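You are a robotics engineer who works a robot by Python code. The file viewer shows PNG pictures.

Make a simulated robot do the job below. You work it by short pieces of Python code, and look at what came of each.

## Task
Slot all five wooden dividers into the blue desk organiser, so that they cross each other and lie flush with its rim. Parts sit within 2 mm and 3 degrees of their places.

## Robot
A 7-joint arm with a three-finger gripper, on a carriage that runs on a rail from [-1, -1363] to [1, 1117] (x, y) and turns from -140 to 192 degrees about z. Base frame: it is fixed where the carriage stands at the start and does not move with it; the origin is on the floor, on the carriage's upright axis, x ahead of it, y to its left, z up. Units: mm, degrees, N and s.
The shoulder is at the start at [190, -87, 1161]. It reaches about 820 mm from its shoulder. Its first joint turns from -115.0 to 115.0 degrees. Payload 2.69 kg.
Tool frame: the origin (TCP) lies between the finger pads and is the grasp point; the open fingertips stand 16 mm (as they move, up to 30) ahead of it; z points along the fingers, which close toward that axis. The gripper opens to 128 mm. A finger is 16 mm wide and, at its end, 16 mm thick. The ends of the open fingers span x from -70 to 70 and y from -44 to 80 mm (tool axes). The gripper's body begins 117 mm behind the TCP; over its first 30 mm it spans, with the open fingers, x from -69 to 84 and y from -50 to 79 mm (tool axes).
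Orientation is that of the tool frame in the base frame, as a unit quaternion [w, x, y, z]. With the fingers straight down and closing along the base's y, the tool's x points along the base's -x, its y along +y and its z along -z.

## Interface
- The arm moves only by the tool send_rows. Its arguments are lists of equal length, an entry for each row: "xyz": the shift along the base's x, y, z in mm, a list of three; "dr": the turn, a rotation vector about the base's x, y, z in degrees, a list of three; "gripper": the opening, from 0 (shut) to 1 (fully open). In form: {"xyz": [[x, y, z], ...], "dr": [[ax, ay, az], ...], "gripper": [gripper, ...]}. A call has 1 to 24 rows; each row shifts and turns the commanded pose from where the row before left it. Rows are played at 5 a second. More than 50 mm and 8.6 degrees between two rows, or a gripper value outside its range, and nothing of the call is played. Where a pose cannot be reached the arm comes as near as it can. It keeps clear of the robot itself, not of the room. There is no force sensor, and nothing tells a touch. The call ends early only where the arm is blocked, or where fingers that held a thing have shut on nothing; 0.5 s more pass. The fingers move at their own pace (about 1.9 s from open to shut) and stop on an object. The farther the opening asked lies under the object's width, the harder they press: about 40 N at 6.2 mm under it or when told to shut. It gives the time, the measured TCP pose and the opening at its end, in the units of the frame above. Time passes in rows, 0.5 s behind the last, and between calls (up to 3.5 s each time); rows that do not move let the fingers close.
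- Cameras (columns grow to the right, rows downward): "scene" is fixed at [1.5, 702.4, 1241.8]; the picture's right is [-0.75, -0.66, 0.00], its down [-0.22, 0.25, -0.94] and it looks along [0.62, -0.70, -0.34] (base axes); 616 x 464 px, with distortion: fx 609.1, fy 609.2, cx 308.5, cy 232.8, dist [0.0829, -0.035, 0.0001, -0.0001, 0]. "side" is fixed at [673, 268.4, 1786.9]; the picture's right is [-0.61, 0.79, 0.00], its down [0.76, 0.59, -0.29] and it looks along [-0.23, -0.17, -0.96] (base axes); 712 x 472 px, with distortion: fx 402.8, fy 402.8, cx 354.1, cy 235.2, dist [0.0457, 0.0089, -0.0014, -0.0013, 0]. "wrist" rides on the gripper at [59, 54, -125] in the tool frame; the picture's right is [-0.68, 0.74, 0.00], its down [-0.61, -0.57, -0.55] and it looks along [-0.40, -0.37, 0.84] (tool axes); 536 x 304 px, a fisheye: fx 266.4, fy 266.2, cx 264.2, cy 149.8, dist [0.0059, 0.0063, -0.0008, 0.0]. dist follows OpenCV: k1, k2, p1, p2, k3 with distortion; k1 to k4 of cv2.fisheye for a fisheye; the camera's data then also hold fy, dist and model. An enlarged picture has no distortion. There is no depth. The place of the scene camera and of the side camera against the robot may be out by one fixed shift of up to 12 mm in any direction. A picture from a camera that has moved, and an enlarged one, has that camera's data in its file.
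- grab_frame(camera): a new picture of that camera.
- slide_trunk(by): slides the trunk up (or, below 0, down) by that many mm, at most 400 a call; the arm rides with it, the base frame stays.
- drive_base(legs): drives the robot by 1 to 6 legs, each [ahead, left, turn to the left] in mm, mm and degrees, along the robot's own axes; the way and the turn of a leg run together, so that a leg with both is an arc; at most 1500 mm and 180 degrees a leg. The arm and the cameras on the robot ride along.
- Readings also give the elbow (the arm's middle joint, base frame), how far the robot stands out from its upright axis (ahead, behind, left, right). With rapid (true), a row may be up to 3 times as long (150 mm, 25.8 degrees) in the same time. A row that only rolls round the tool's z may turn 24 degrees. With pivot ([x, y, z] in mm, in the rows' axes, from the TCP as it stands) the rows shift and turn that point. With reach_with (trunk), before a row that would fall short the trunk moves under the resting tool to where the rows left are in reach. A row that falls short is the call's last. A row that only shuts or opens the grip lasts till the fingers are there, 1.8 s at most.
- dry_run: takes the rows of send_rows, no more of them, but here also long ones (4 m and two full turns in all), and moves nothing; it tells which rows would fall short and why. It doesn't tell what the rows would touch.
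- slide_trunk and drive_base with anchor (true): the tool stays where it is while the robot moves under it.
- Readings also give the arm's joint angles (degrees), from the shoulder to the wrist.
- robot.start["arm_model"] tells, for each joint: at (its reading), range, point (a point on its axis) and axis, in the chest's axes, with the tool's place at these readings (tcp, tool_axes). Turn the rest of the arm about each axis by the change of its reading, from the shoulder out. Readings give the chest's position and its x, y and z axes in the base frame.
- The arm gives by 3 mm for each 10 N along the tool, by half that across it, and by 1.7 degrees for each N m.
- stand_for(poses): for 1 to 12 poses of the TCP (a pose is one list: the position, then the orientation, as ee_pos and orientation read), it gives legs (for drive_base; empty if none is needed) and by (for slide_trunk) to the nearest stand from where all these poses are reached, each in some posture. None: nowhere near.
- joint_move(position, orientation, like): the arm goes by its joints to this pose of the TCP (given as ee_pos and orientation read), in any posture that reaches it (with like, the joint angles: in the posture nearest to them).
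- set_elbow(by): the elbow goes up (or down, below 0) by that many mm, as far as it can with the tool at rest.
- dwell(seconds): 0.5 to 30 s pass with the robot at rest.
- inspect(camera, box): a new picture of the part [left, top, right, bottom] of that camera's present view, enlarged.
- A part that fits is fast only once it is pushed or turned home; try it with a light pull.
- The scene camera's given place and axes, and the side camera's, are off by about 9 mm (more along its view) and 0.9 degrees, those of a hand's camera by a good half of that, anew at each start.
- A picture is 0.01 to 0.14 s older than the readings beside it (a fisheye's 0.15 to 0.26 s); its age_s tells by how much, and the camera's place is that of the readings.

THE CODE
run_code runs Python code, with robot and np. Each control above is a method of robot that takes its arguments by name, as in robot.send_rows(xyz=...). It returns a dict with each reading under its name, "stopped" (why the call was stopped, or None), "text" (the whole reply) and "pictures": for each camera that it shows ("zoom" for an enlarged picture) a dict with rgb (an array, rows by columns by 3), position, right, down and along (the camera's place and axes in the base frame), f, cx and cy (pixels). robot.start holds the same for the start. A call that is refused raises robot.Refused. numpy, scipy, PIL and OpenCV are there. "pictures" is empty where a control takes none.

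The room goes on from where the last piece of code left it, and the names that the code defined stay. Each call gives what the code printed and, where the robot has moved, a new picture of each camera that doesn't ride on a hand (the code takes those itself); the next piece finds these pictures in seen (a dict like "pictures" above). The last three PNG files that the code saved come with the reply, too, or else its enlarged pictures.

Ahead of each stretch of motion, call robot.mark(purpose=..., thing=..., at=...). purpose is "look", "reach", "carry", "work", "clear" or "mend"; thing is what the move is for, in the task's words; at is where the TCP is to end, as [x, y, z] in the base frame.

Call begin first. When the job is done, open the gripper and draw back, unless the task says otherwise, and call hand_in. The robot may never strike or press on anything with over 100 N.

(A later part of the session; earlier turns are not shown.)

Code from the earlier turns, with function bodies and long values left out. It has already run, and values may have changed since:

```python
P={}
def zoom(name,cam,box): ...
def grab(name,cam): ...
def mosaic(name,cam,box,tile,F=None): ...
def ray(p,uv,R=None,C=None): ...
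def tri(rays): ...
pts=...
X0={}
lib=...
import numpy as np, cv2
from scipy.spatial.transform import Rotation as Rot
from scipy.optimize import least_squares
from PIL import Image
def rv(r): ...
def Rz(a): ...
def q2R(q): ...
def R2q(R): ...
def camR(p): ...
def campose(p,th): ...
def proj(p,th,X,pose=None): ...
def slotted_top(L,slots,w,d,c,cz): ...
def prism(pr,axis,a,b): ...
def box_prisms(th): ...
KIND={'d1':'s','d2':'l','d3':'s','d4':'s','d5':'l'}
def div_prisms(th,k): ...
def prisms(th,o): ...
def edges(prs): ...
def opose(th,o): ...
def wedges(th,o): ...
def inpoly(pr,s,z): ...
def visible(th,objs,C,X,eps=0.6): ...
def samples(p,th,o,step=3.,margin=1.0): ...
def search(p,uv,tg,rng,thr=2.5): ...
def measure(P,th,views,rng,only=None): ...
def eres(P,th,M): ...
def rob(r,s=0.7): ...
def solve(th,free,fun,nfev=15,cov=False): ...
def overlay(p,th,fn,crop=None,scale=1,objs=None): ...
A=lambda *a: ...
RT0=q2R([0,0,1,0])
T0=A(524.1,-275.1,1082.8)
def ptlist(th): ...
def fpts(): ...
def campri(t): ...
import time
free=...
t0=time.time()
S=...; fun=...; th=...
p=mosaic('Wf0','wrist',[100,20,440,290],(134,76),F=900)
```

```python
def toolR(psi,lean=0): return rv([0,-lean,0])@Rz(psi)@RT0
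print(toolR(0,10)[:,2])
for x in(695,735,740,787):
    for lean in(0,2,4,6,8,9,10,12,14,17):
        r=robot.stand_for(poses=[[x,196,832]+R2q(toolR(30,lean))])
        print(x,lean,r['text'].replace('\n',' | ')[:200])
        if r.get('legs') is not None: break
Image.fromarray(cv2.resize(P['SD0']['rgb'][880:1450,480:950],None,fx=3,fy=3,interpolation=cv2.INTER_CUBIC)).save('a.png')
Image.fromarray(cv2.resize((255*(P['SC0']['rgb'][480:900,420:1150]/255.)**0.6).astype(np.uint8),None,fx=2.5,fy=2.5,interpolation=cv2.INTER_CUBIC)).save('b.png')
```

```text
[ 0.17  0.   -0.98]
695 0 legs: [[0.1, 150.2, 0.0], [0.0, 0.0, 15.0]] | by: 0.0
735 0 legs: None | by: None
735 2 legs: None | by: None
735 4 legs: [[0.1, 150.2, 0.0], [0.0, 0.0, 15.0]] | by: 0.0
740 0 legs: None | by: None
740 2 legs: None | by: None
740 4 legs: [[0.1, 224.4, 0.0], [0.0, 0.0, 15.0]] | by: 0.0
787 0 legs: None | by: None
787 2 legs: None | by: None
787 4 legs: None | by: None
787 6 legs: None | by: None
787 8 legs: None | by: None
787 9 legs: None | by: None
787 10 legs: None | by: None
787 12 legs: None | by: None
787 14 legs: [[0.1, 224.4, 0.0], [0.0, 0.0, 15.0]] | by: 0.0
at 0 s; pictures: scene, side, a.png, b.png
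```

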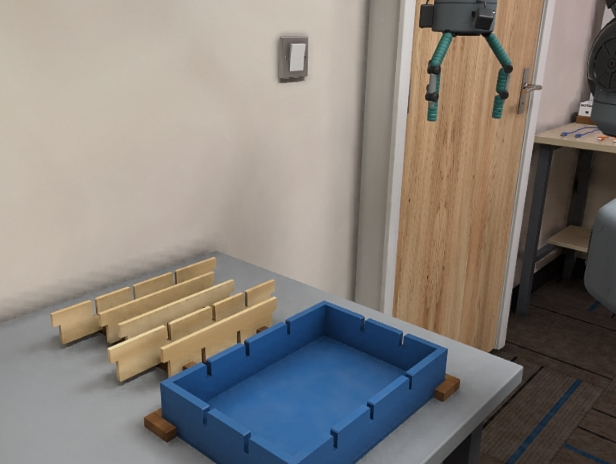

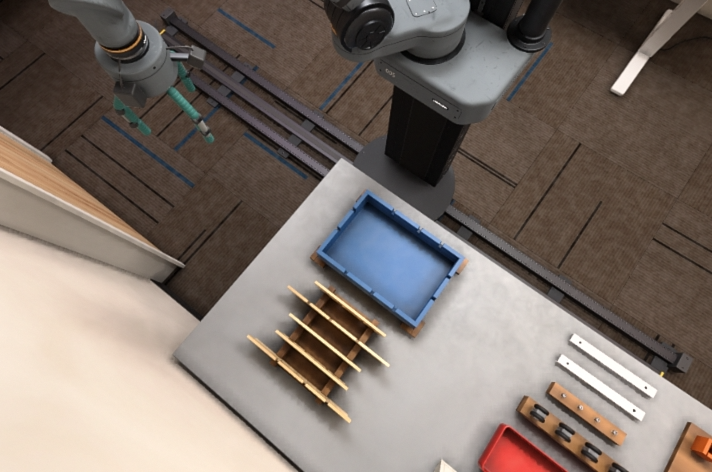

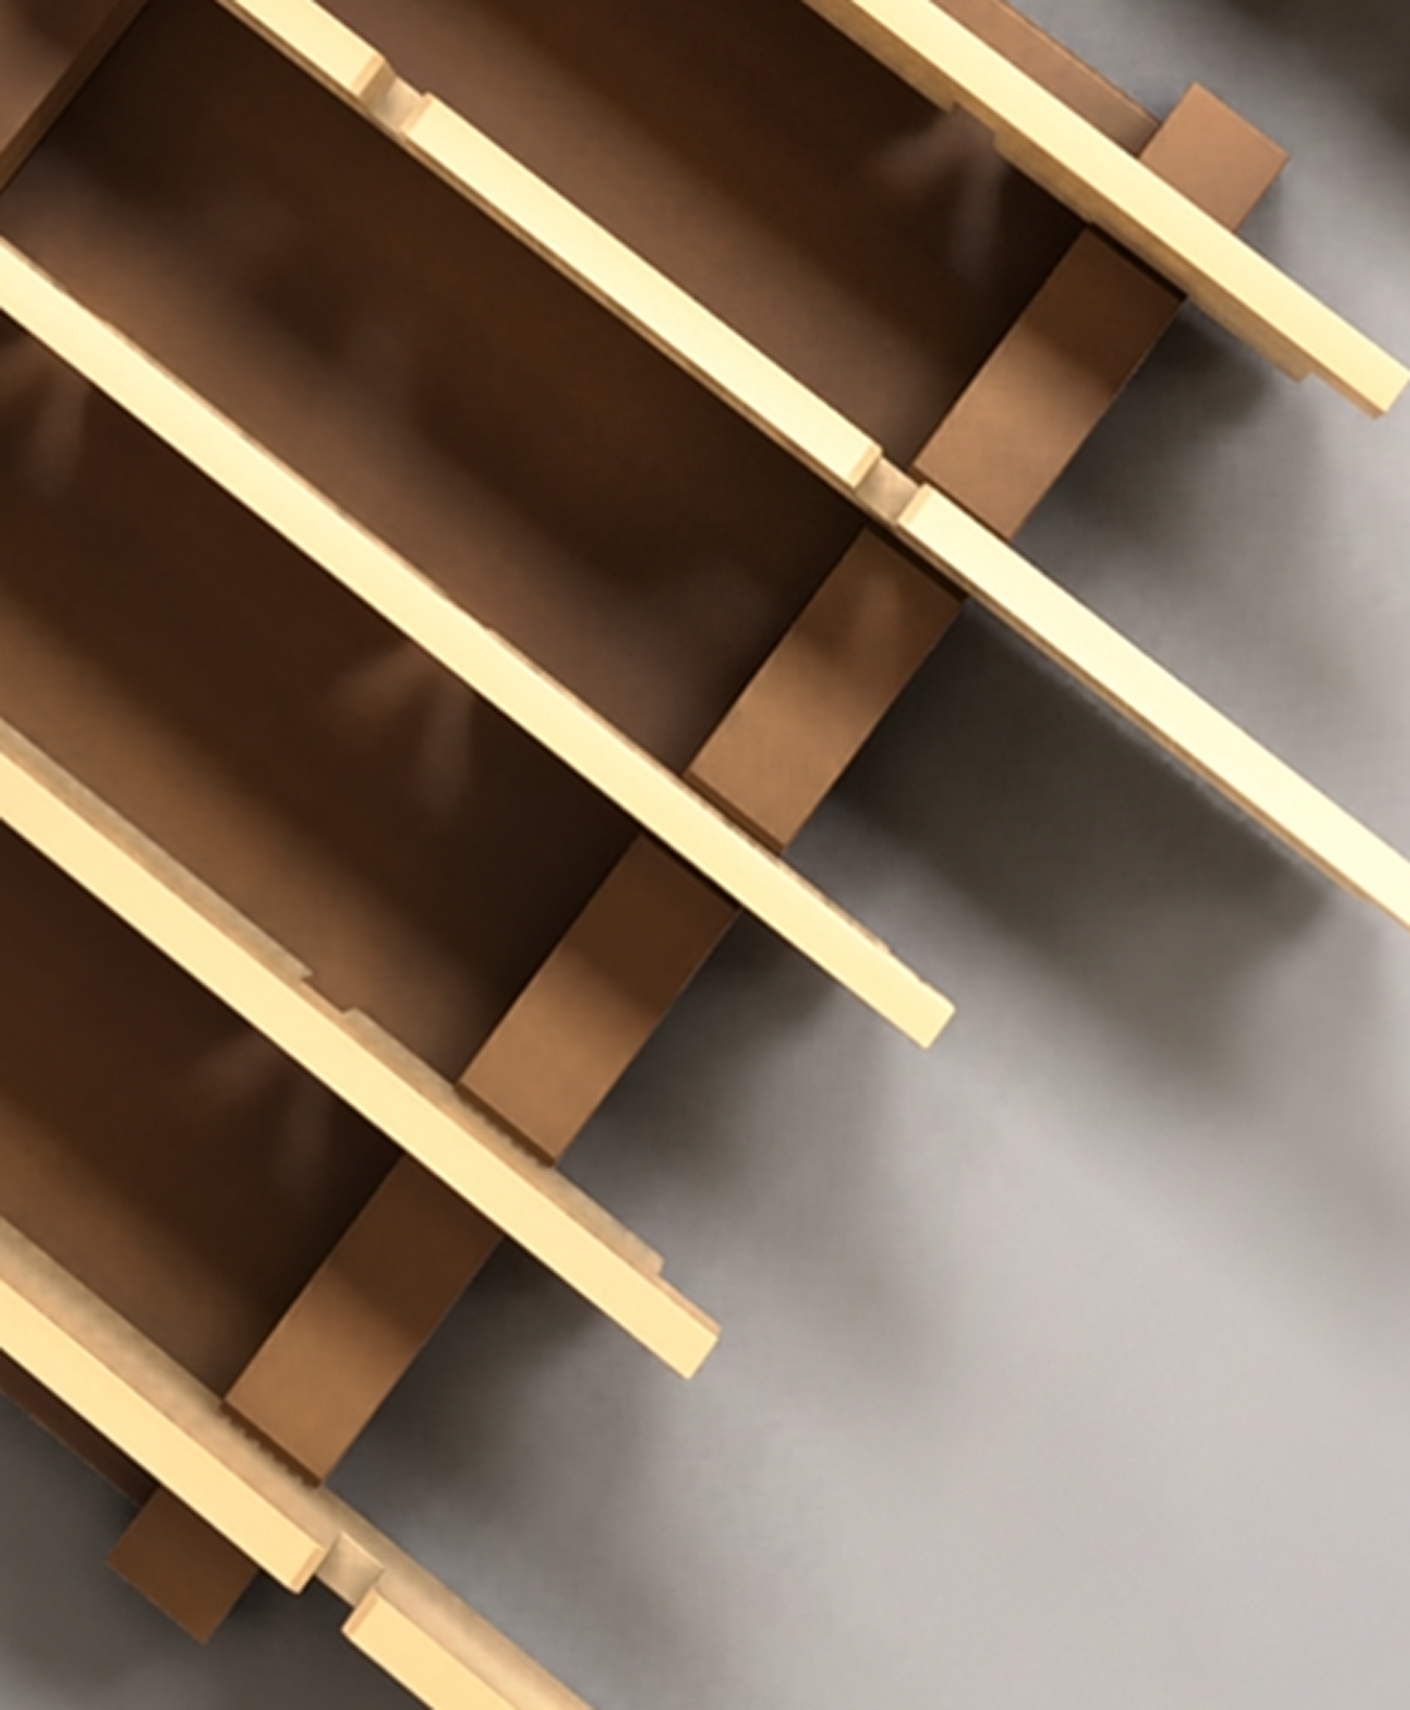

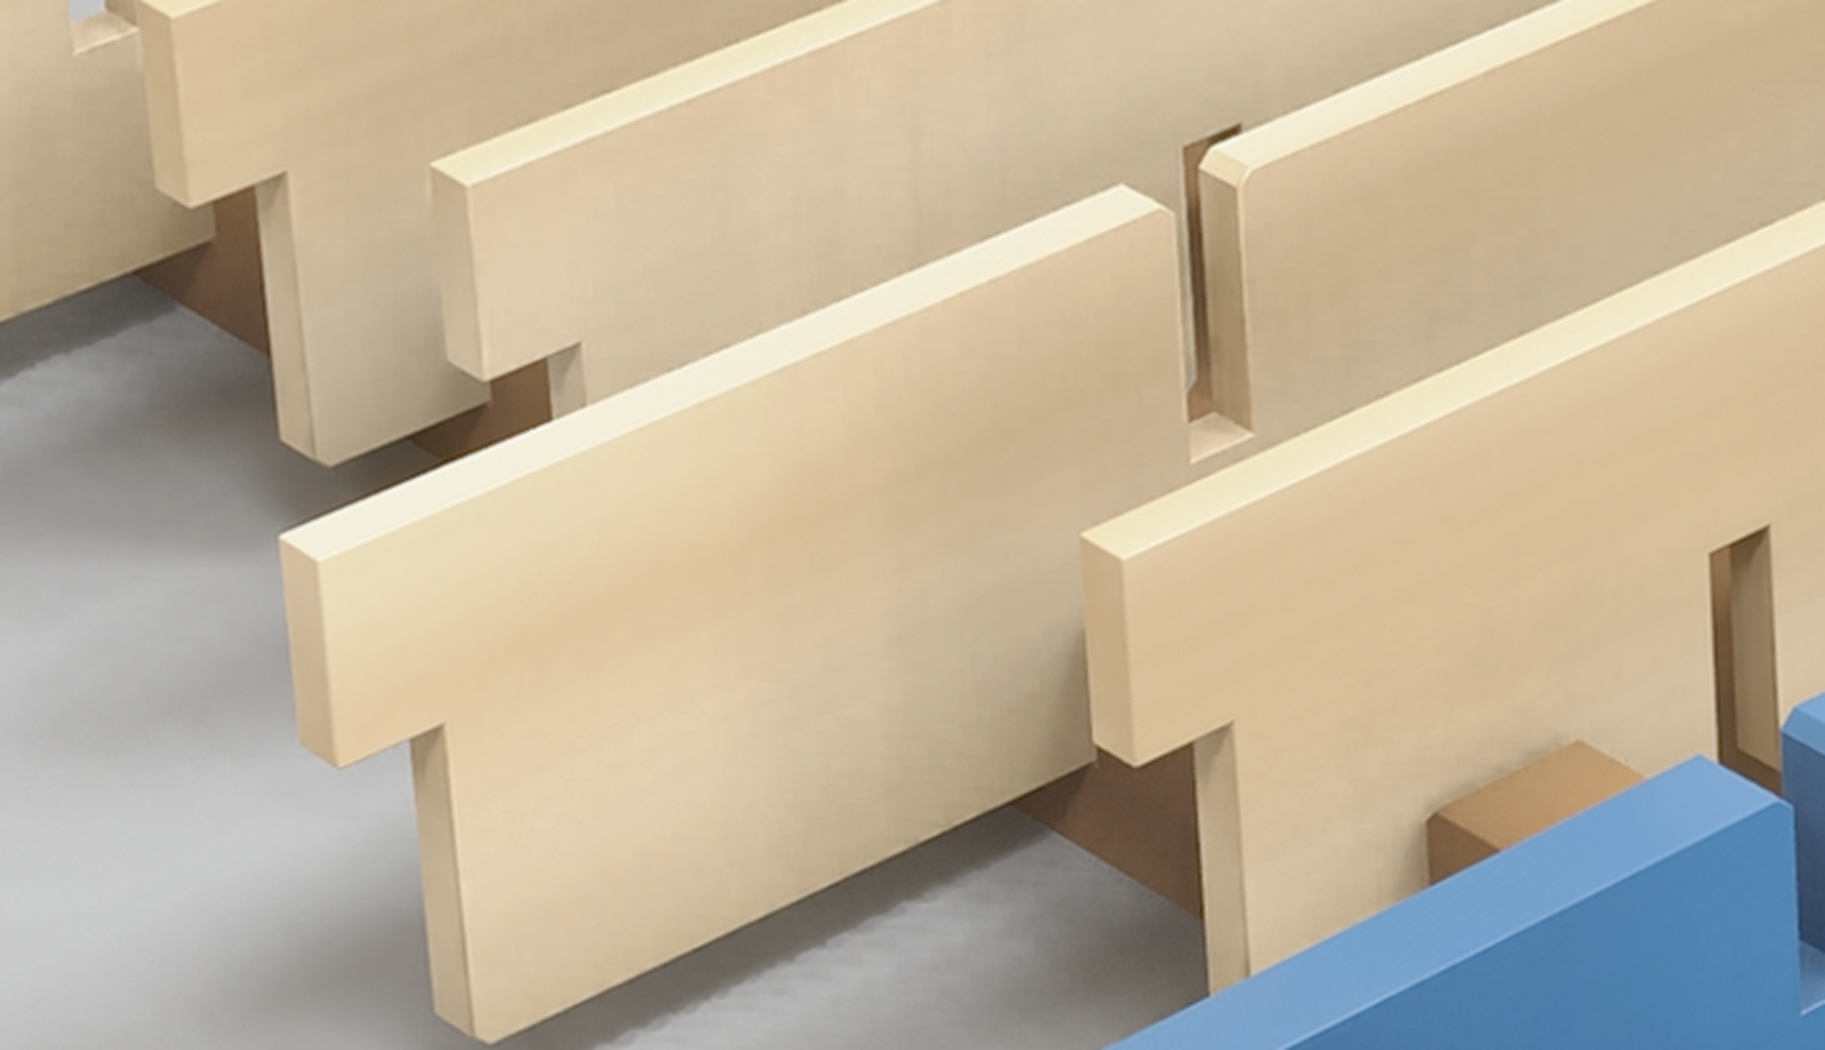

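```python
def hit(p,uv,ax,val):
    R,C=campose(p,th); c,d=ray(p,uv,R,C); return c+d*(val-c[ax])/d[ax]
for z in(785,790,795):
    print(z,[hit(P['SD0'],u,2,z) for u in((879,908),(909,931),(555,1346.7),(587.3,1372.7),(693.3,1157.3),(725,1183.3),(709,1136),(741,1162),(515,1400))])
    print('  ',[hit(P['SC0'],u,2,z) for u in((1052,777),(991,808),(1493,561),(1443,585))])
print(hit(P['SC0'],(420+1015/2.5,480+803/2.5),2,760))
# reach test from the present stand (straight ahead, y=0)
def dry(T,R,Tf=T0,Rf=RT0,g=1):
    r=robot.dry_run(xyz=[list(np.array(T,float)-Tf)],dr=[list(np.degrees(Rot.from_matrix(R@Rf.T).as_rotvec()))],gripper=[g]); return r['text']
for x in(720,730,735,738,741,745,760):
    print(x,dry([x,0,900],toolR(30)))
```

```text
785 [array([579.64, 256.59, 785.  ]), array([579.63, 271.39, 785.  ]), array([785.46, 256.42, 785.  ]), array([785.21, 271.87, 785.  ]), array([699.43, 256.  , 785.  ]), array([699.57, 271.6 , 785.  ]), array([689.49, 256.  , 785.  ]), array([689.59, 271.72, 785.  ]), array([809.29, 256.21, 785.  ])]
   [array([594.23, 255.33, 785.  ]), array([593.85, 272.21, 785.  ]), array([594.45, 119.08, 785.  ]), array([594.6 , 135.96, 785.  ])]
790 [array([580.13, 256.68, 790.  ]), array([580.11, 271.42, 790.  ]), array([784.91, 256.52, 790.  ]), array([784.66, 271.89, 790.  ]), array([699.31, 256.1 , 790.  ]), array([699.45, 271.62, 790.  ]), array([689.42, 256.1 , 790.  ]), array([689.52, 271.75, 790.  ]), array([808.62, 256.31, 790.  ])]
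   [array([587.56, 260.44, 790.  ]), array([587.18, 277.13, 790.  ]), array([587.77, 125.75, 790.  ]), array([587.92, 142.44, 790.  ])]
795 [array([580.61, 256.78, 795.  ]), array([580.59, 271.44, 795.  ]), array([784.36, 256.62, 795.  ]), array([784.11, 271.92, 795.  ]), array([699.19, 256.2 , 795.  ]), array([699.33, 271.64, 795.  ]), array([689.35, 256.2 , 795.  ]), array([689.45, 271.77, 795.  ]), array([807.95, 256.41, 795.  ])]
   [array([580.89, 265.55, 795.  ]), array([580.51, 282.05, 795.  ]), array([581.1 , 132.42, 795.  ]), array([581.25, 148.92, 795.  ])]
[656.82 271.2  760.  ]
720 every row is in reach
730 every row is in reach
735 every row is in reach
738 every row is in reach
741 every row is in reach
745 every row is in reach
760 would fall short: row 1 (row 1: the arm is stretched; short by 30.0 mm and 2.0 degrees; no clear posture reaches the last pose from here; it does with the tool turned by [7.0, -13.0, 0.0] degrees about the base axes; with reach_with the robot looks for a place from which the rows are in reach)
at 0 s; pictures: scene, side
```

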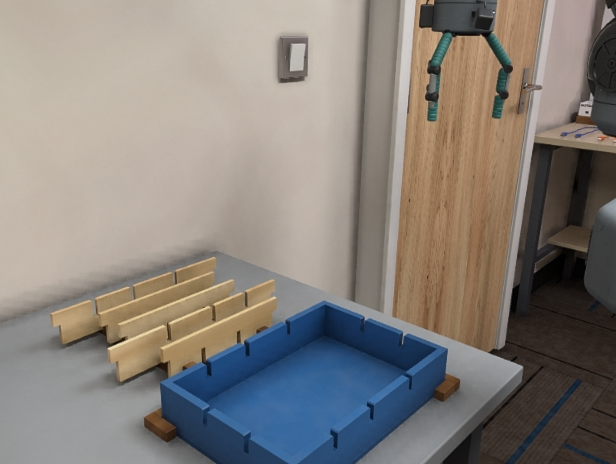

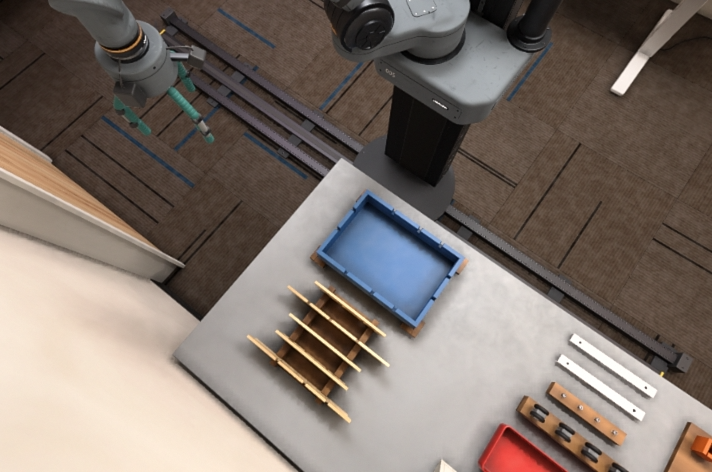

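```python
robot.mark(purpose='reach',thing='first long wooden divider',at=[643,198,827])
r=robot.drive_base(legs=[[0,196,0]]); print(r['text'])
r=robot.slide_trunk(by=-55); print(r['text'])
last=r
print(r['orientation'],r['ee_pos'])
```

```text
time: 1.9
ee_pos: [523.2, -81.5, 1083.2]
orientation: [0.0, 0.0, 1.0, 0.0]
grip_width: 128.1
joint angles: [33.8, -4.4, 25.4, 88.4, -22.1, 78.2, -51.5]
elbow: [325.7, 31.8, 1425.5]
trunk travel left (down, up): [-798.0, 192.0]
robot x, y, heading: [0.5, 192.5, -0.1]
stands out: [604.0, 219.0, 1134.0, 1766.0]
chest position: [0.6, 194.2, 1180.6]
chest axes: [[1.0, 0.0001, 0.0], [-0.0001, 1.0, -0.0004], [0.0, 0.0004, 1.0]]
time: 3.2
ee_pos: [524.5, -81.3, 1028.3]
orientation: [0.001, 0.001, 1.0, 0.0]
grip_width: 128.1
joint angles: [33.4, -3.8, 25.5, 88.3, -22.1, 78.2, -51.7]
elbow: [326.0, 31.3, 1368.0]
trunk travel left (down, up): [-743.0, 247.0]
robot x, y, heading: [0.5, 193.0, -0.1]
stands out: [604.0, 219.0, 1133.0, 1767.0]
chest position: [-0.5, 194.0, 1126.0]
chest axes: [[1.0, 0.0, 0.0002], [0.0, 1.0, 0.0001], [-0.0002, -0.0001, 1.0]]
[0.001, 0.001, 1.0, 0.0] [524.5, -81.3, 1028.3]
at 3 s; pictures: scene, side
```

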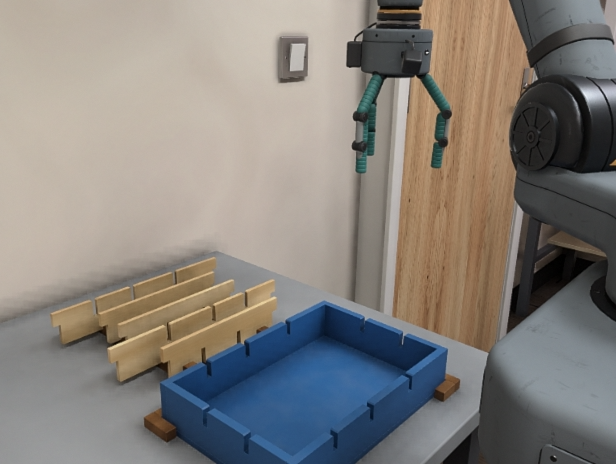

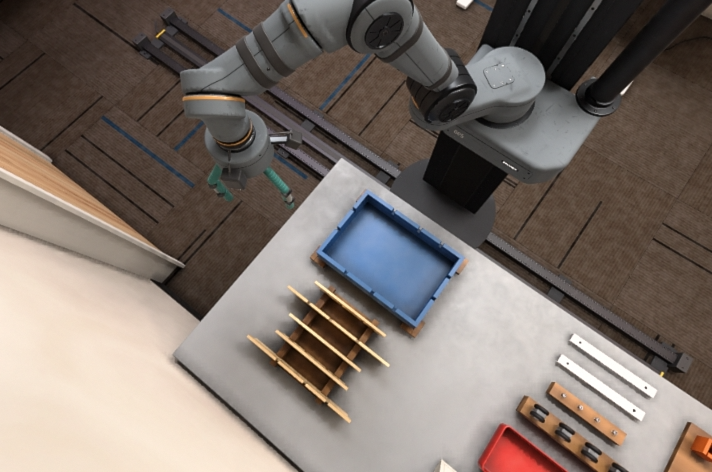

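```python
AM=robot.start['arm_model']
def fk(q):
    R=np.eye(3); t=np.zeros(3)
    for i in range(7):
        Ri=rv(np.array(AM['axis'][i])/np.linalg.norm(AM['axis'][i])*(q[i]-AM['at'][i])); p=np.array(AM['point'][i])
        t=t+R@(p-Ri@p); R=R@Ri
    return R@np.array(AM['tool_axes']).T, R@np.array(AM['tcp'])+t
def rvec(R): return np.degrees(Rot.from_matrix(R).as_rotvec())
cmd=dict(T=A(524,-81.1,1028.2),R=RT0.copy(),g=1.0)
ST={}
def greenmask(p,k=9):
    im=p['rgb'].astype(int); m=(im[...,1]>im[...,0]+22)&(im[...,1]>im[...,2]-4)|(im.sum(2)==0)
    m=cv2.morphologyEx(m.astype(np.uint8),cv2.MORPH_OPEN,np.ones((4,4),np.uint8))
    p['mask']=cv2.dilate(m,np.ones((2*k+1,2*k+1),np.uint8))>0
def station(name,objs,cams=('wrist','scene','side'),scbox=(20,150,500,464),sdbox=(230,170,490,440)):
    ST[name]=dict(r={k:v for k,v in last.items() if k!='pictures'},T=cmd['T'].copy(),R=cmd['R'].copy(),g=cmd['g'])
    for c in cams:
        n={'wrist':'W','scene':'SC','side':'SD'}[c]+name
        if c=='wrist': p=mosaic(n,c,[30,0,506,304],(134,76),F=900)
        elif c=='scene': p=mosaic(n,c,list(scbox),(100,75))
        else: p=mosaic(n,c,list(sdbox),(117,78))
        p.update(cam=c,st=name,objs=list(objs),tcp=np.array(last['ee_pos'])); greenmask(p)
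def report():
    R,T=fk(last['joint angles']); T=T+last['chest position']
    print('stopped',last['stopped'],'t',last['time'],'grip',last['grip_width'],'q',last['joint angles'],'chest',last['chest position'])
    print(' cmd',cmd['T'],'ee-cmd',np.array(last['ee_pos'])-cmd['T'],rvec(q2R(last['orientation'])@cmd['R'].T),'fk-cmd',T-cmd['T'],rvec(R@cmd['R'].T))
def rows_of(path):
    T,R=cmd['T'],cmd['R']; xyz=[];dr=[];g=[]
    for Tn,Rn,gn in path:
        xyz.append([float(v) for v in Tn-T]); dr.append([float(v) for v in rvec(Rn@R.T)]); g.append(float(gn)); T,R=Tn,Rn
    return xyz,dr,g
def go(path,dry=False):
    global last
    if dry:
        xyz,dr,g=rows_of(path); print(len(path),'rows; max',max(np.linalg.norm(xyz,axis=1)).round(1),max(np.linalg.norm(dr,axis=1)).round(1))
        pp=path if len(path)<=24 else [path[i] for i in np.unique(np.linspace(0,len(path)-1,24).round().astype(int))]
        xyz,dr,g=rows_of(pp); print(robot.dry_run(xyz=xyz,dr=dr,gripper=g)['text']); return
    for i in range(0,len(path),24):
        pp=path[i:i+24]; xyz,dr,g=rows_of(pp)
        last=robot.send_rows(xyz=xyz,dr=dr,gripper=g)
        cmd.update(T=pp[-1][0].copy(),R=pp[-1][1].copy(),g=pp[-1][2])
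        extra=[l for l in last['text'].split('\n') if l.split(':')[0] not in last]
        if extra: print(extra)
        if last['stopped']: print(last['text']); break
    report()
def ease(n):
    t=np.arange(1,n+1)/n; return 0.5-0.5*np.cos(np.pi*t)
def bez(Ps,s):
    Ps=[np.array(p,float) for p in Ps]
    while len(Ps)>1: Ps=[(1-s)*a+s*b for a,b in zip(Ps[:-1],Ps[1:])]
    return Ps[0]
def line(T,R=None,g=None,n=5,via=(),frm=None):
    T0_,R0_,g0=(cmd['T'],cmd['R'],cmd['g']) if frm is None else frm
    R=R0_ if R is None else R; g=g0 if g is None else g; w=rvec(R@R0_.T)
    return [(bez([T0_,*via,T],s),rv(w*s)@R0_,g) for s in ease(n)]
OBJ=['box','d1','d2','d3','d4','d5']
station('1',OBJ,scbox=(300,20,500,200),sdbox=(190,110,320,220))
overlay(P['W1'],th,'a.png',scale=0.6)
path=line(A(643,198,900),toolR(30),36/128,n=13,via=[A(643,198,1010)])
go(path,dry=True)
```

```text
13 rows; max 48.2 3.6
every row is in reach
at 3 s; pictures: scene, side, a.png
```

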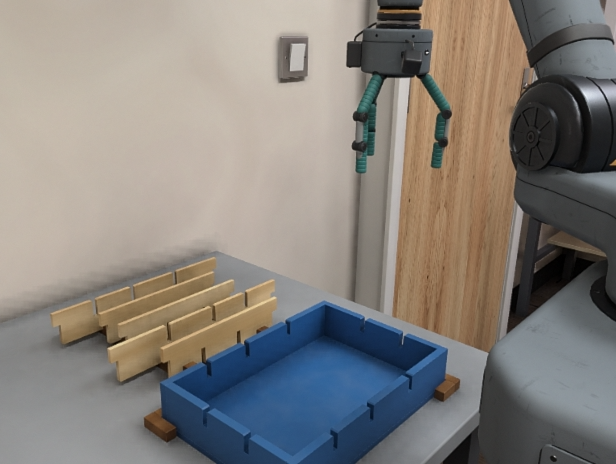

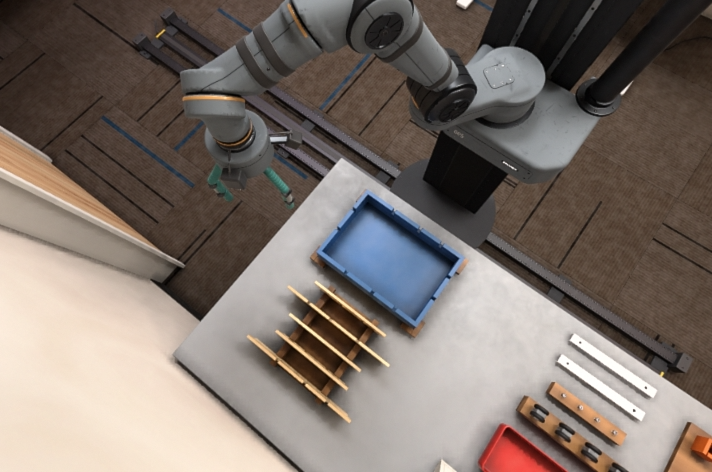

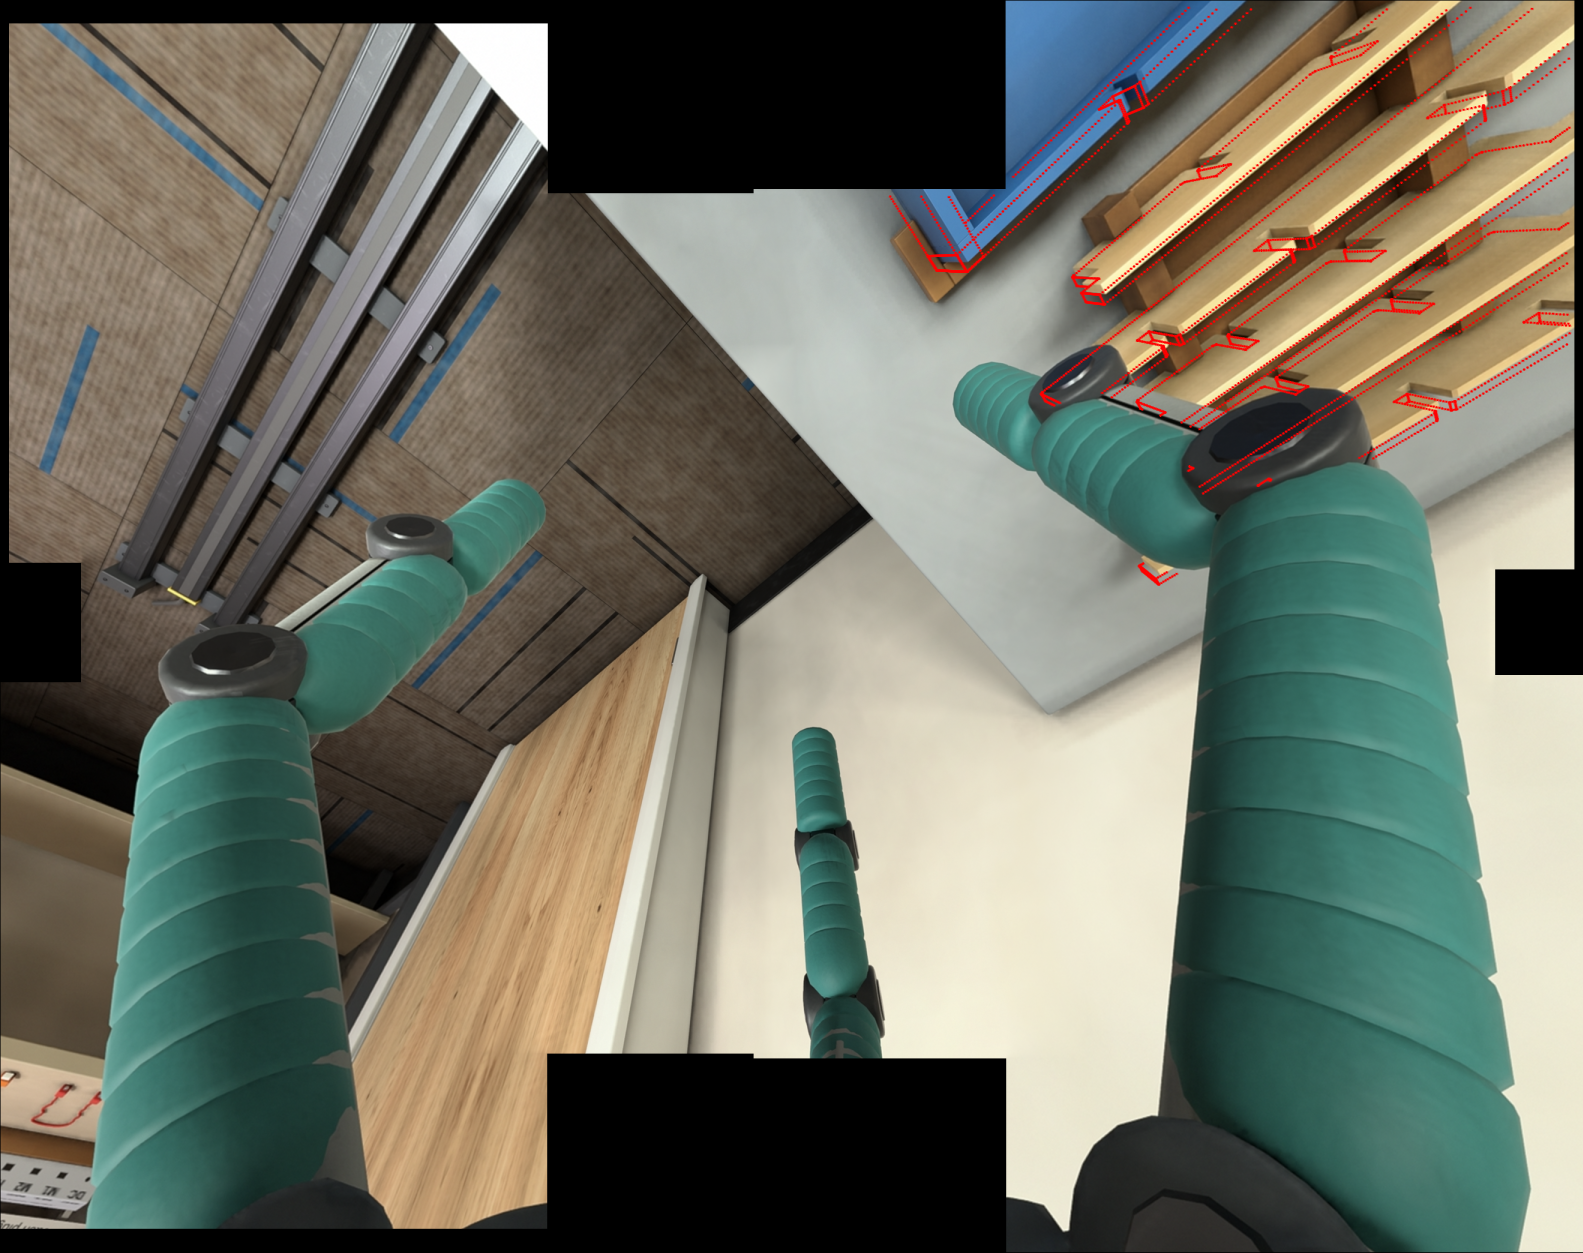

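```python
robot.mark(purpose='reach',thing='first long wooden divider',at=[643,198,827])
go(line(A(643,198,878),toolR(30),34/128,n=14,via=[A(643,198,1000)]))
station('2',OBJ)
overlay(P['W2'],th,'a.png',scale=0.6)
print(P['SC2']['rgb'].shape)
Image.fromarray(P['SC2']['rgb'][0:1200,500:1700]).save('b.png')
```

```text
stopped None t 6.3 grip 33.6 q [10.8, -15.1, 48.2, 85.0, -14.4, 54.9, -40.1] chest [-0.3, 194.1, 1126.0]
 cmd [643. 198. 878.] ee-cmd [ 0.7 -1.2 -0.2] [ 0.19  0.17 -0.09] fk-cmd [-0.11 -0.43 -0.79] [ 0.1   0.27 -0.28]
(1929, 2941, 3)
at 6 s; pictures: scene, side, a.png, b.png
```

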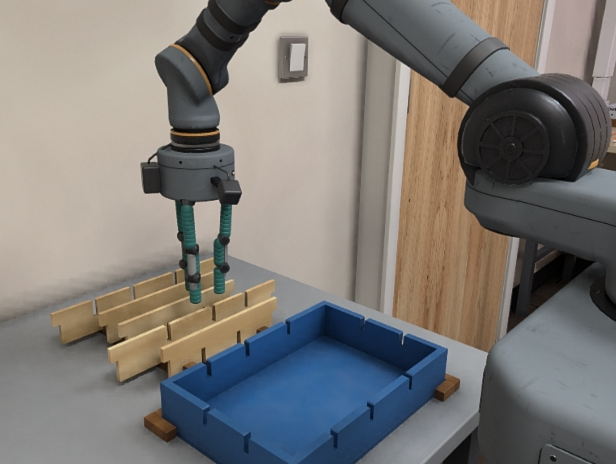

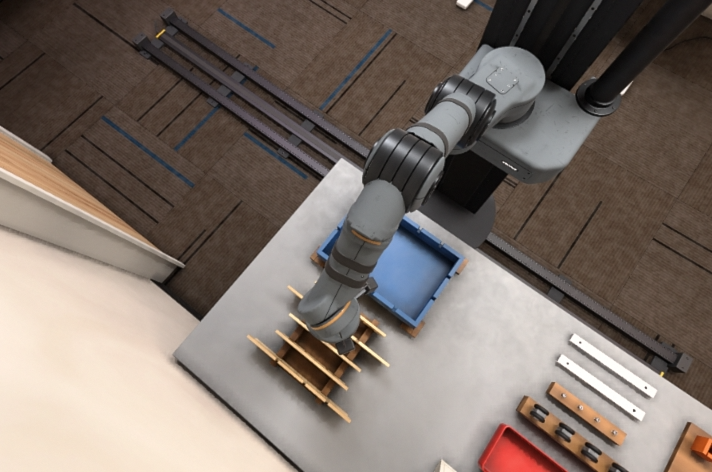

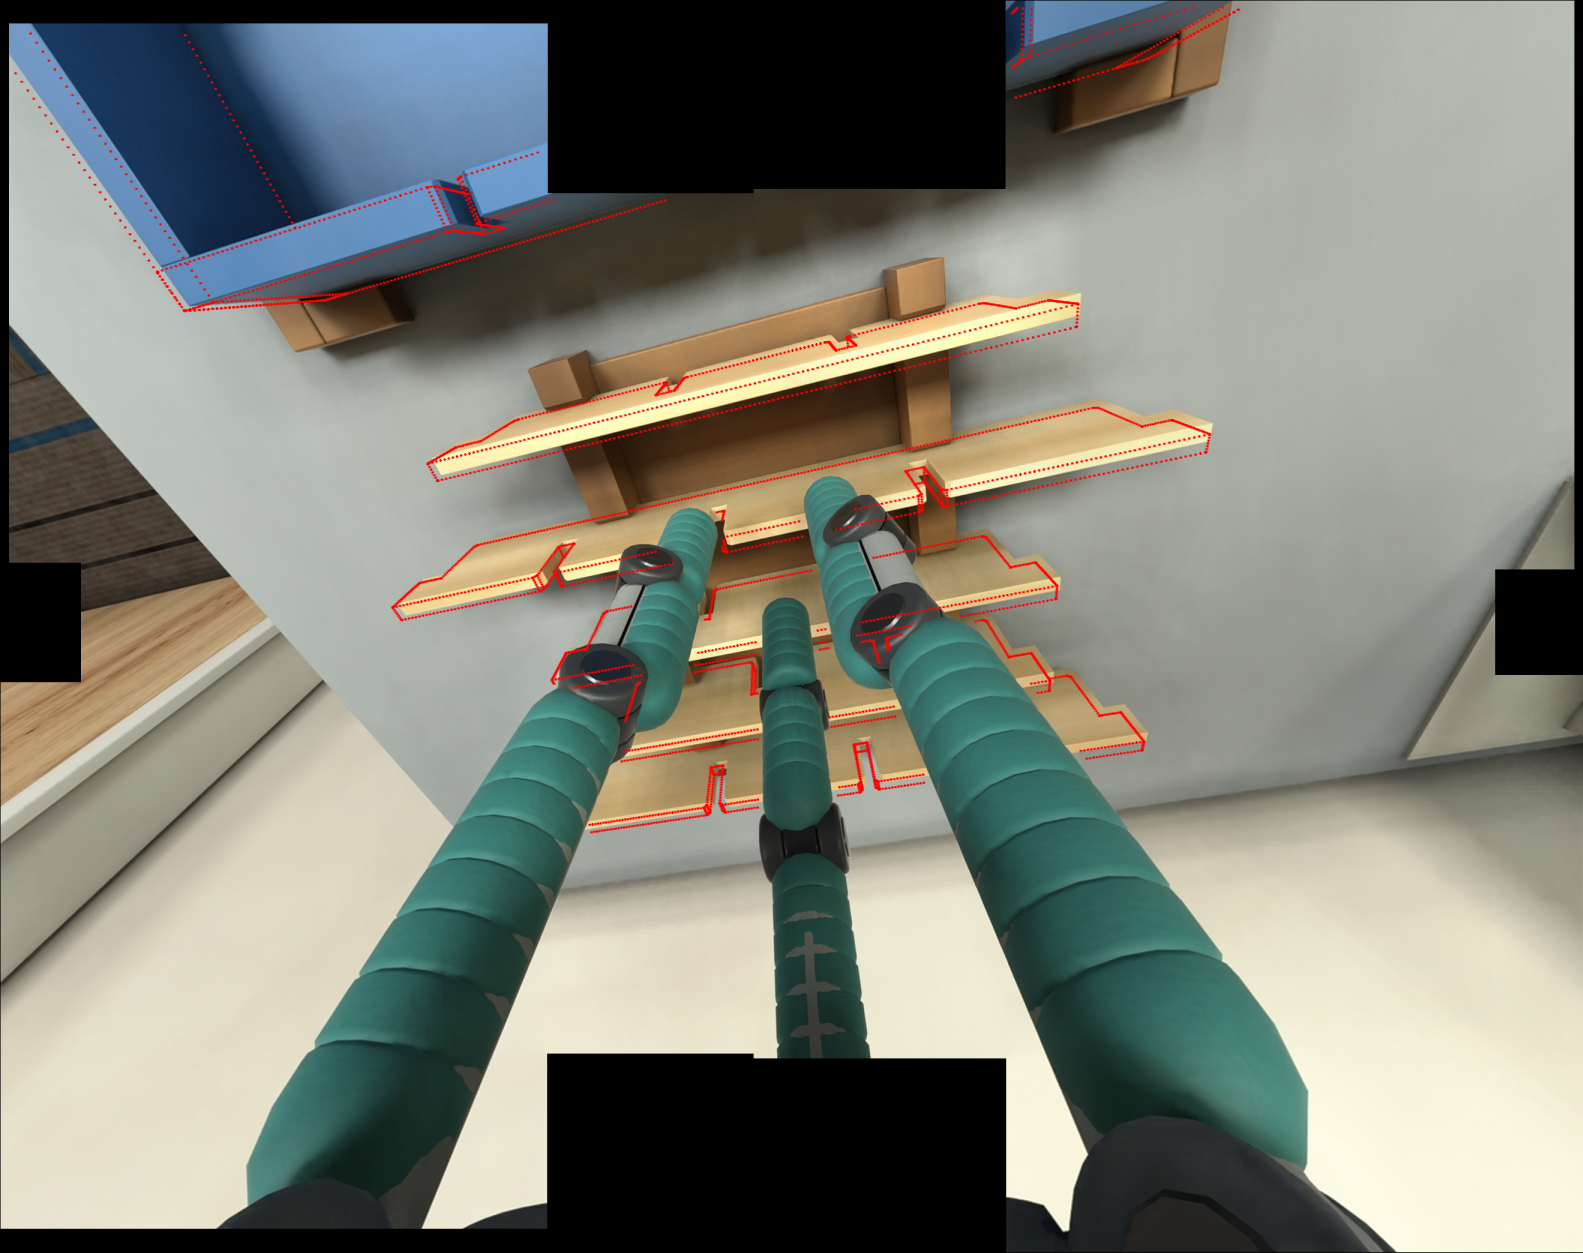

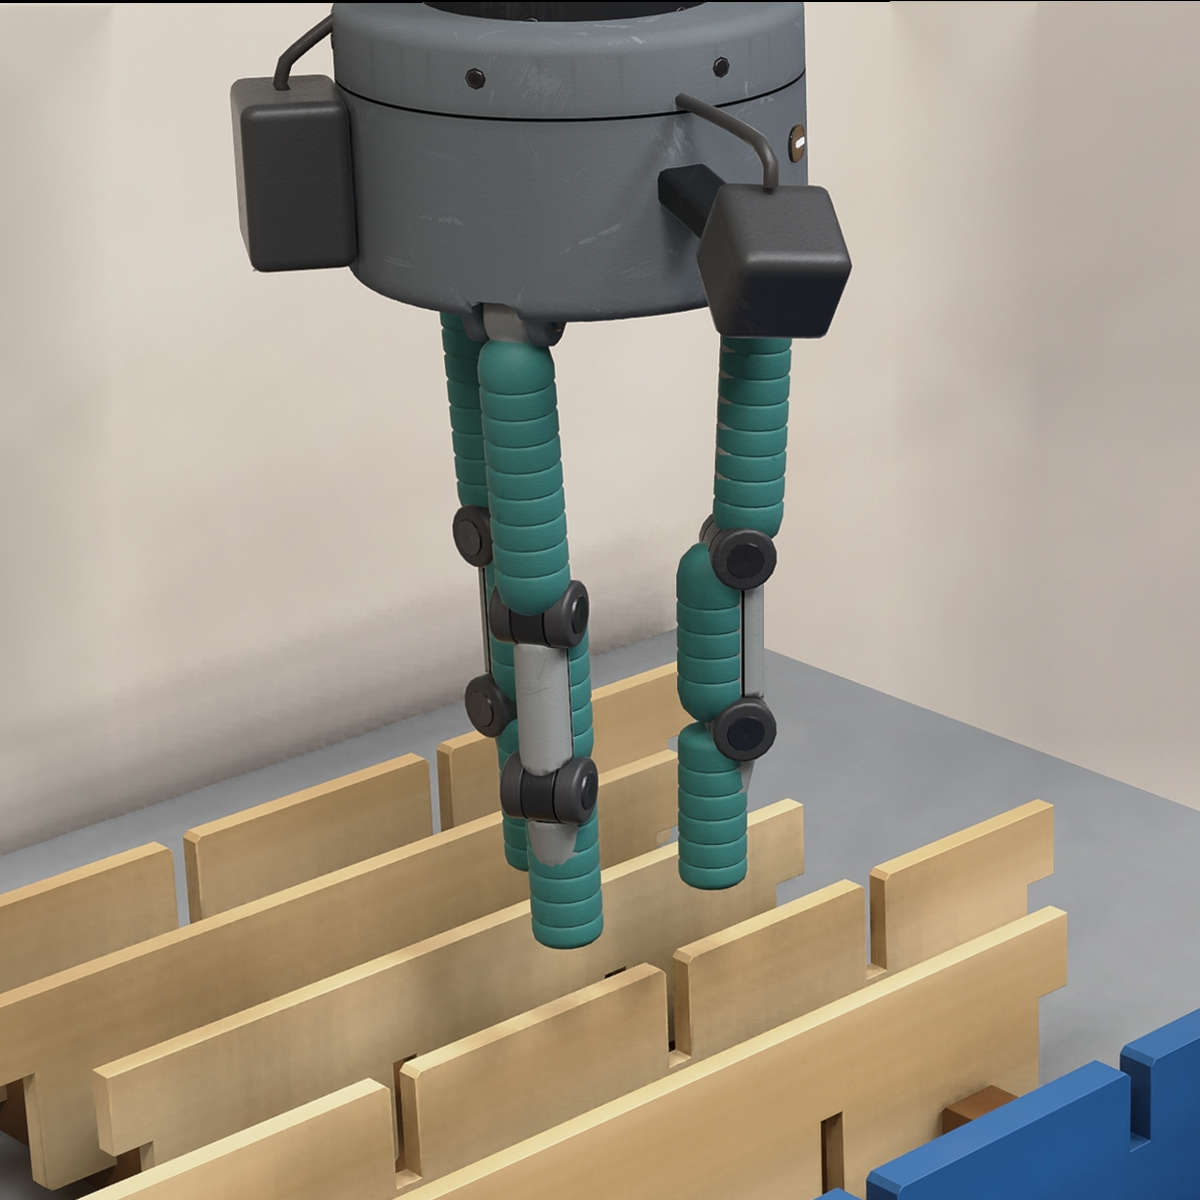

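```python
def mount_of(p,r):
    R=q2R(r['orientation']); return R.T@camR(p), R.T@(np.array(p['position'])-r['ee_pos'])
for p,r in((P['w0'],robot.start),(P['W1'],ST['1']['r']),(P['W2'],ST['2']['r'])):
    a,b=mount_of(p,r); print(rvec(a),b)
MR,MT=mount_of(P['W1'],ST['1']['r'])
ST['0']=dict(r=robot.start,T=T0.copy(),R=RT0.copy(),g=1)
for k in('SCh0','SDh0','Wf0'): P[k].update(st='0',objs=[]); greenmask(P[k])
P['SC1']['objs']=[];P['SD1']['objs']=[]
def toolpose(th,s):
    n=th['n_'+s]; return rv(n[3:6])@ST[s]['R'],ST[s]['T']+n[:3]
def campose(p,th):
    d=th['cam_'+p['cam']]
    if p['cam']=='wrist':
        Rt,Tt=toolpose(th,p['st']); R=Rt@MR; C=Tt+Rt@MT
    else:
        if 'R0' not in p: p['R0']=camR(p)
        R=p['R0']; C=np.array(p['position'],float)
    return R@rv(d[3:6]),C+R@d[:3]
def addst(s):
    r=ST[s]['r']; ST[s]['ee']=np.r_[np.array(r['ee_pos'])-ST[s]['T'],rvec(q2R(r['orientation'])@ST[s]['R'].T)]
    R,T=fk(r['joint angles']); ST[s]['fk']=np.r_[T+r['chest position']-ST[s]['T'],rvec(R@ST[s]['R'].T)]
    th['n_'+s]=np.r_[ST[s]['ee']*0.5,8+r['grip_width']/2]
for s in '012': addst(s)
th['fr']=A(8.0); th['fkoff']=np.zeros(6)
def stpri(t,sts):
    o=[t['fkoff']/A(1,1,1,.2,.2,.2)]
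    for s in sts:
        n=t['n_'+s]; o+=[(n[:6]-ST[s]['ee'])/A(.5,.5,.5,.1,.1,.1),(n[:6]-ST[s]['fk']-t['fkoff'])/A(.8,.8,.8,.15,.15,.15),n[:6]/A(1,1,1,.4,.4,.4),[(n[6]-8-ST[s]['r']['grip_width']/2)/1.0]]
    return np.concatenate(o)
def fsil(p,th,ang,z,sg):
    Rt,Tt=toolpose(th,p['st']); R,C=campose(p,th); r=th['n_'+p['st']][6]
    c=np.c_[r*np.cos(np.radians(ang)),r*np.sin(np.radians(ang)),z]@Rt.T+Tt
    n=np.cross(Rt[:,2],c-C); n/=np.linalg.norm(n,axis=1)[:,None]
    return proj(p,th,c+sg[:,None]*th['fr'][0]*n,(R,C))
def fmeasure(th,views,rng):
    M=[]
    for v in views:
        p=P[v]
        if 'st' not in p: continue
        zt=16 if ST[p['st']]['r']['grip_width']>100 else 29
        ang,z,sg=[a.ravel().astype(float) for a in np.meshgrid([90,210,330],np.linspace(zt-27,zt-5,12),[-1,1])]
        uv=fsil(p,th,ang,z,sg); tg=fsil(p,th,ang,z+.1,sg)-uv; tg/=np.linalg.norm(tg,axis=1)[:,None]; ci=fsil(p,th,ang,z,sg*0)
        H,W=p['rgb'].shape[:2]; k=(uv[:,0]>40)&(uv[:,1]>40)&(uv[:,0]<W-40)&(uv[:,1]<H-40)
        if not k.any(): continue
        ang,z,sg,uv,tg,ci=[a[k] for a in(ang,z,sg,uv,tg,ci)]
        q,nr,ok,b=search(p,uv,tg,rng); ins=nr*np.sign(((ci-uv)*nr).sum(1))[:,None]
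        def green(u):
            c=p['rgb'][u[:,1].round().astype(int),u[:,0].round().astype(int)].astype(int); return (c[:,1]>c[:,0]+12)&(c[:,1]>c[:,2]-6)
        ok&=green(q+3*ins)&~green(q-3*ins)
        if ok.any(): M.append(dict(v=v,ang=ang[ok],z=z[ok],sg=sg[ok],q=q[ok],n=nr[ok]))
    return M
def fres(t,M): return [((fsil(P[m['v']],t,m['ang'],m['z'],m['sg'])-m['q'])*m['n']).sum(1) for m in M]
def woodblue_mask(p,k=7):
    # keep only places near wood or blue colour, and away from green and from dark grey parts
    greenmask(p)
    im=cv2.GaussianBlur(p['rgb'],(0,0),1).astype(int)
    good=((im[...,0]>im[...,2]+22)&(im[...,0]>90))|(im[...,2]>im[...,0]+30)
    p['mask']|=~(cv2.dilate(good.astype(np.uint8),np.ones((2*k+1,2*k+1),np.uint8))>0)
# coarse start for the hand camera from picked corners
pk=[('d2',(3,-149.2,0),(1210,441)),('d2',(3,149.2,0),(404,614)),('d1',(3,-104.3,0),(1079,303)),('d1',(3,104.3,0),(434,463))]
pk=[('d2',(-3,-149.2,0),(1210,441)),('d2',(-3,149.2,0),(404,614)),('d1',(-3,-104.3,0),(1079,316)),('d1',(-3,104.3,0),(441,475)),('box',(104.8,-149.7,0),(190,306)),('d5',(3,149.2,0),(1146,742))]
def fun(t):
    o=[]
    for ob,x,uv in pk:
        R,T=opose(t,ob); o.append((proj(P['W2'],t,R@A(*x)+T)[0]-A(*uv)/0.6)/2)
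    return np.concatenate(o+[campri(t)])
th=solve(th,dict(cam_wrist=None),fun); print(th['cam_wrist'],fun(th)[:12])
def BA(views,fviews,free,rngs,W=0.5,verbose=True,extra=None):
    global th
    sts=sorted({P[v]['st'] for v in list(views)+list(fviews) if 'st' in P[v]})
    for rng in rngs:
        M=measure(P,th,views,rng); FM=fmeasure(th,fviews,rng*1.5); s=max(0.7,rng/4)
        def fun(t):
            return np.concatenate([W*rob(np.concatenate(eres(P,t,M)+fres(t,FM)),s),campri(t),stpri(t,sts)]+([extra(t)] if extra else []))
        th,S=solve(th,free,fun,10,True)
    if verbose:
        E=eres(P,th,M)
        for v in views:
            r=[e for m,e in zip(M,E) if m['v']==v]
            if r: r=np.concatenate(r); print(v,len(r),'med %.2f'%np.median(abs(r)),'in %.2f'%(abs(r)<0.8).mean(),end=' | ')
        print()
        print([(m['v'],len(e),round(float(np.median(abs(e))),2)) for m,e in zip(FM,fres(th,FM))])
        for k in free: print(k,th[k],S[k])
    return S
gfree=dict(cam_scene=None,cam_side=None,cam_wrist=None,fr=None,fkoff=None,bdim=None,sy=None,sx=None,ddim=None,box=[0,1,2,5],**{d:[0,1,2,4,5] for d in KIND},n_0=None,n_1=None,n_2=None)
FV=['SCh0','SDh0','Wf0','SC1','SD1','W1','SC2','W2']
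S=BA(['SC0','SD0','W2'],['W2'],gfree,(5,3),verbose=False)
S=BA(['SC0','SD0','W1','W2'],FV,gfree,(6,4,3,2))
overlay(P['W1'],th,'a.png',crop=[1450,0,2600,1000]);overlay(P['W2'],th,'b.png',crop=[200,200,2100,1400],scale=0.8)
```

```text
[-16.91 -38.12 128.03] [  58.    55.3 -125.4]
[-16.74 -38.19 128.05] [  57.96   53.68 -124.62]
[-16.66 -38.25 128.12] [  57.85   54.4  -123.21]
[-0.47  1.97  1.07  0.02 -0.27  0.39] [-0.44  0.44  1.29  0.4   0.08 -0.3  -0.14 -0.41 -0.48 -0.26 -0.09  0.48]
<string>:145: RuntimeWarning: invalid value encountered in sqrt
SC0 2783 med 0.22 in 0.95 | SD0 3341 med 0.16 in 0.92 | W1 863 med 43.47 in 0.01 | W2 1422 med 2.09 in 0.24 | 
[('Wf0', 1, 12.02), ('W1', 12, 0.9), ('SC2', 48, 1.03), ('W2', 54, 0.69)]
cam_scene [-3.73 13.47  3.86  0.5   0.65 -0.98] [2.34 0.9  5.98 0.01 0.14 0.05]
cam_side [ 5.04  7.11 -5.26  0.2  -0.32  0.15] [1.13 1.66 6.1  0.05 0.07 0.15]
cam_wrist [-1.18  3.04 -2.23 -0.04  0.04  0.26] [0.4  0.65 1.3  0.1  0.13 0.14]
fr [8.06] [0.09]
fkoff [ -9.65 -25.94  -9.06  34.07  -0.79 -19.04] [0.47 0.47 0.47 0.09 0.09 0.09]
bdim [211.39 302.09   9.96   6.88  20.4    1.44  52.25  60.06] [1.43 2.04 0.07 0.07 0.16 0.05 0.36 0.41]
sy [-60.39  20.15  85.62] [0.41 0.15 0.58]
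sx [-40.24  25.23] [0.28 0.18]
ddim [300.93 210.31   6.1   52.01  19.82  10.14   6.99  26.64  25.35   1.39] [2.03 1.42 0.05 0.36 0.16 0.1  0.09 0.23 0.24 0.09]
box [433.32 195.68 821.5    0.     0.     0.23] [1.51 0.76 0.97 0.   0.   0.15]
d1 [598.49 196.46 823.37   0.     0.01 180.19] [0.59 0.48 0.96 0.   0.1  0.15]
d2 [646.83 196.68 823.4    0.    -0.07 180.21] [0.5  0.44 0.96 0.   0.1  0.15]
d3 [695.2  196.83 823.36   0.    -0.19   0.23] [0.6  0.45 0.96 0.   0.14 0.16]
d4 [743.61 197.03 823.32   0.    -0.05 180.22] [0.83 0.49 0.96 0.   0.14 0.16]
d5 [791.95 197.18 823.34   0.    -0.05   0.23] [1.11 0.55 0.96 0.   0.12 0.15]
n_0 [-4.93  1.34 -0.95  6.78  3.44 -9.22 80.34] [0.41 0.41 0.41 0.09 0.09 0.09 1.  ]
n_1 [ -29.07 -100.92  -34.63  122.89  -12.11  -49.84   71.47] [0.38 0.4  0.4  0.08 0.08 0.09 0.98]
n_2 [ 0.48 -1.49 -0.12  1.41  0.19 -0.26 25.45] [0.38 0.4  0.4  0.08 0.08 0.08 0.22]
at 6 s; pictures: a.png, b.png
```

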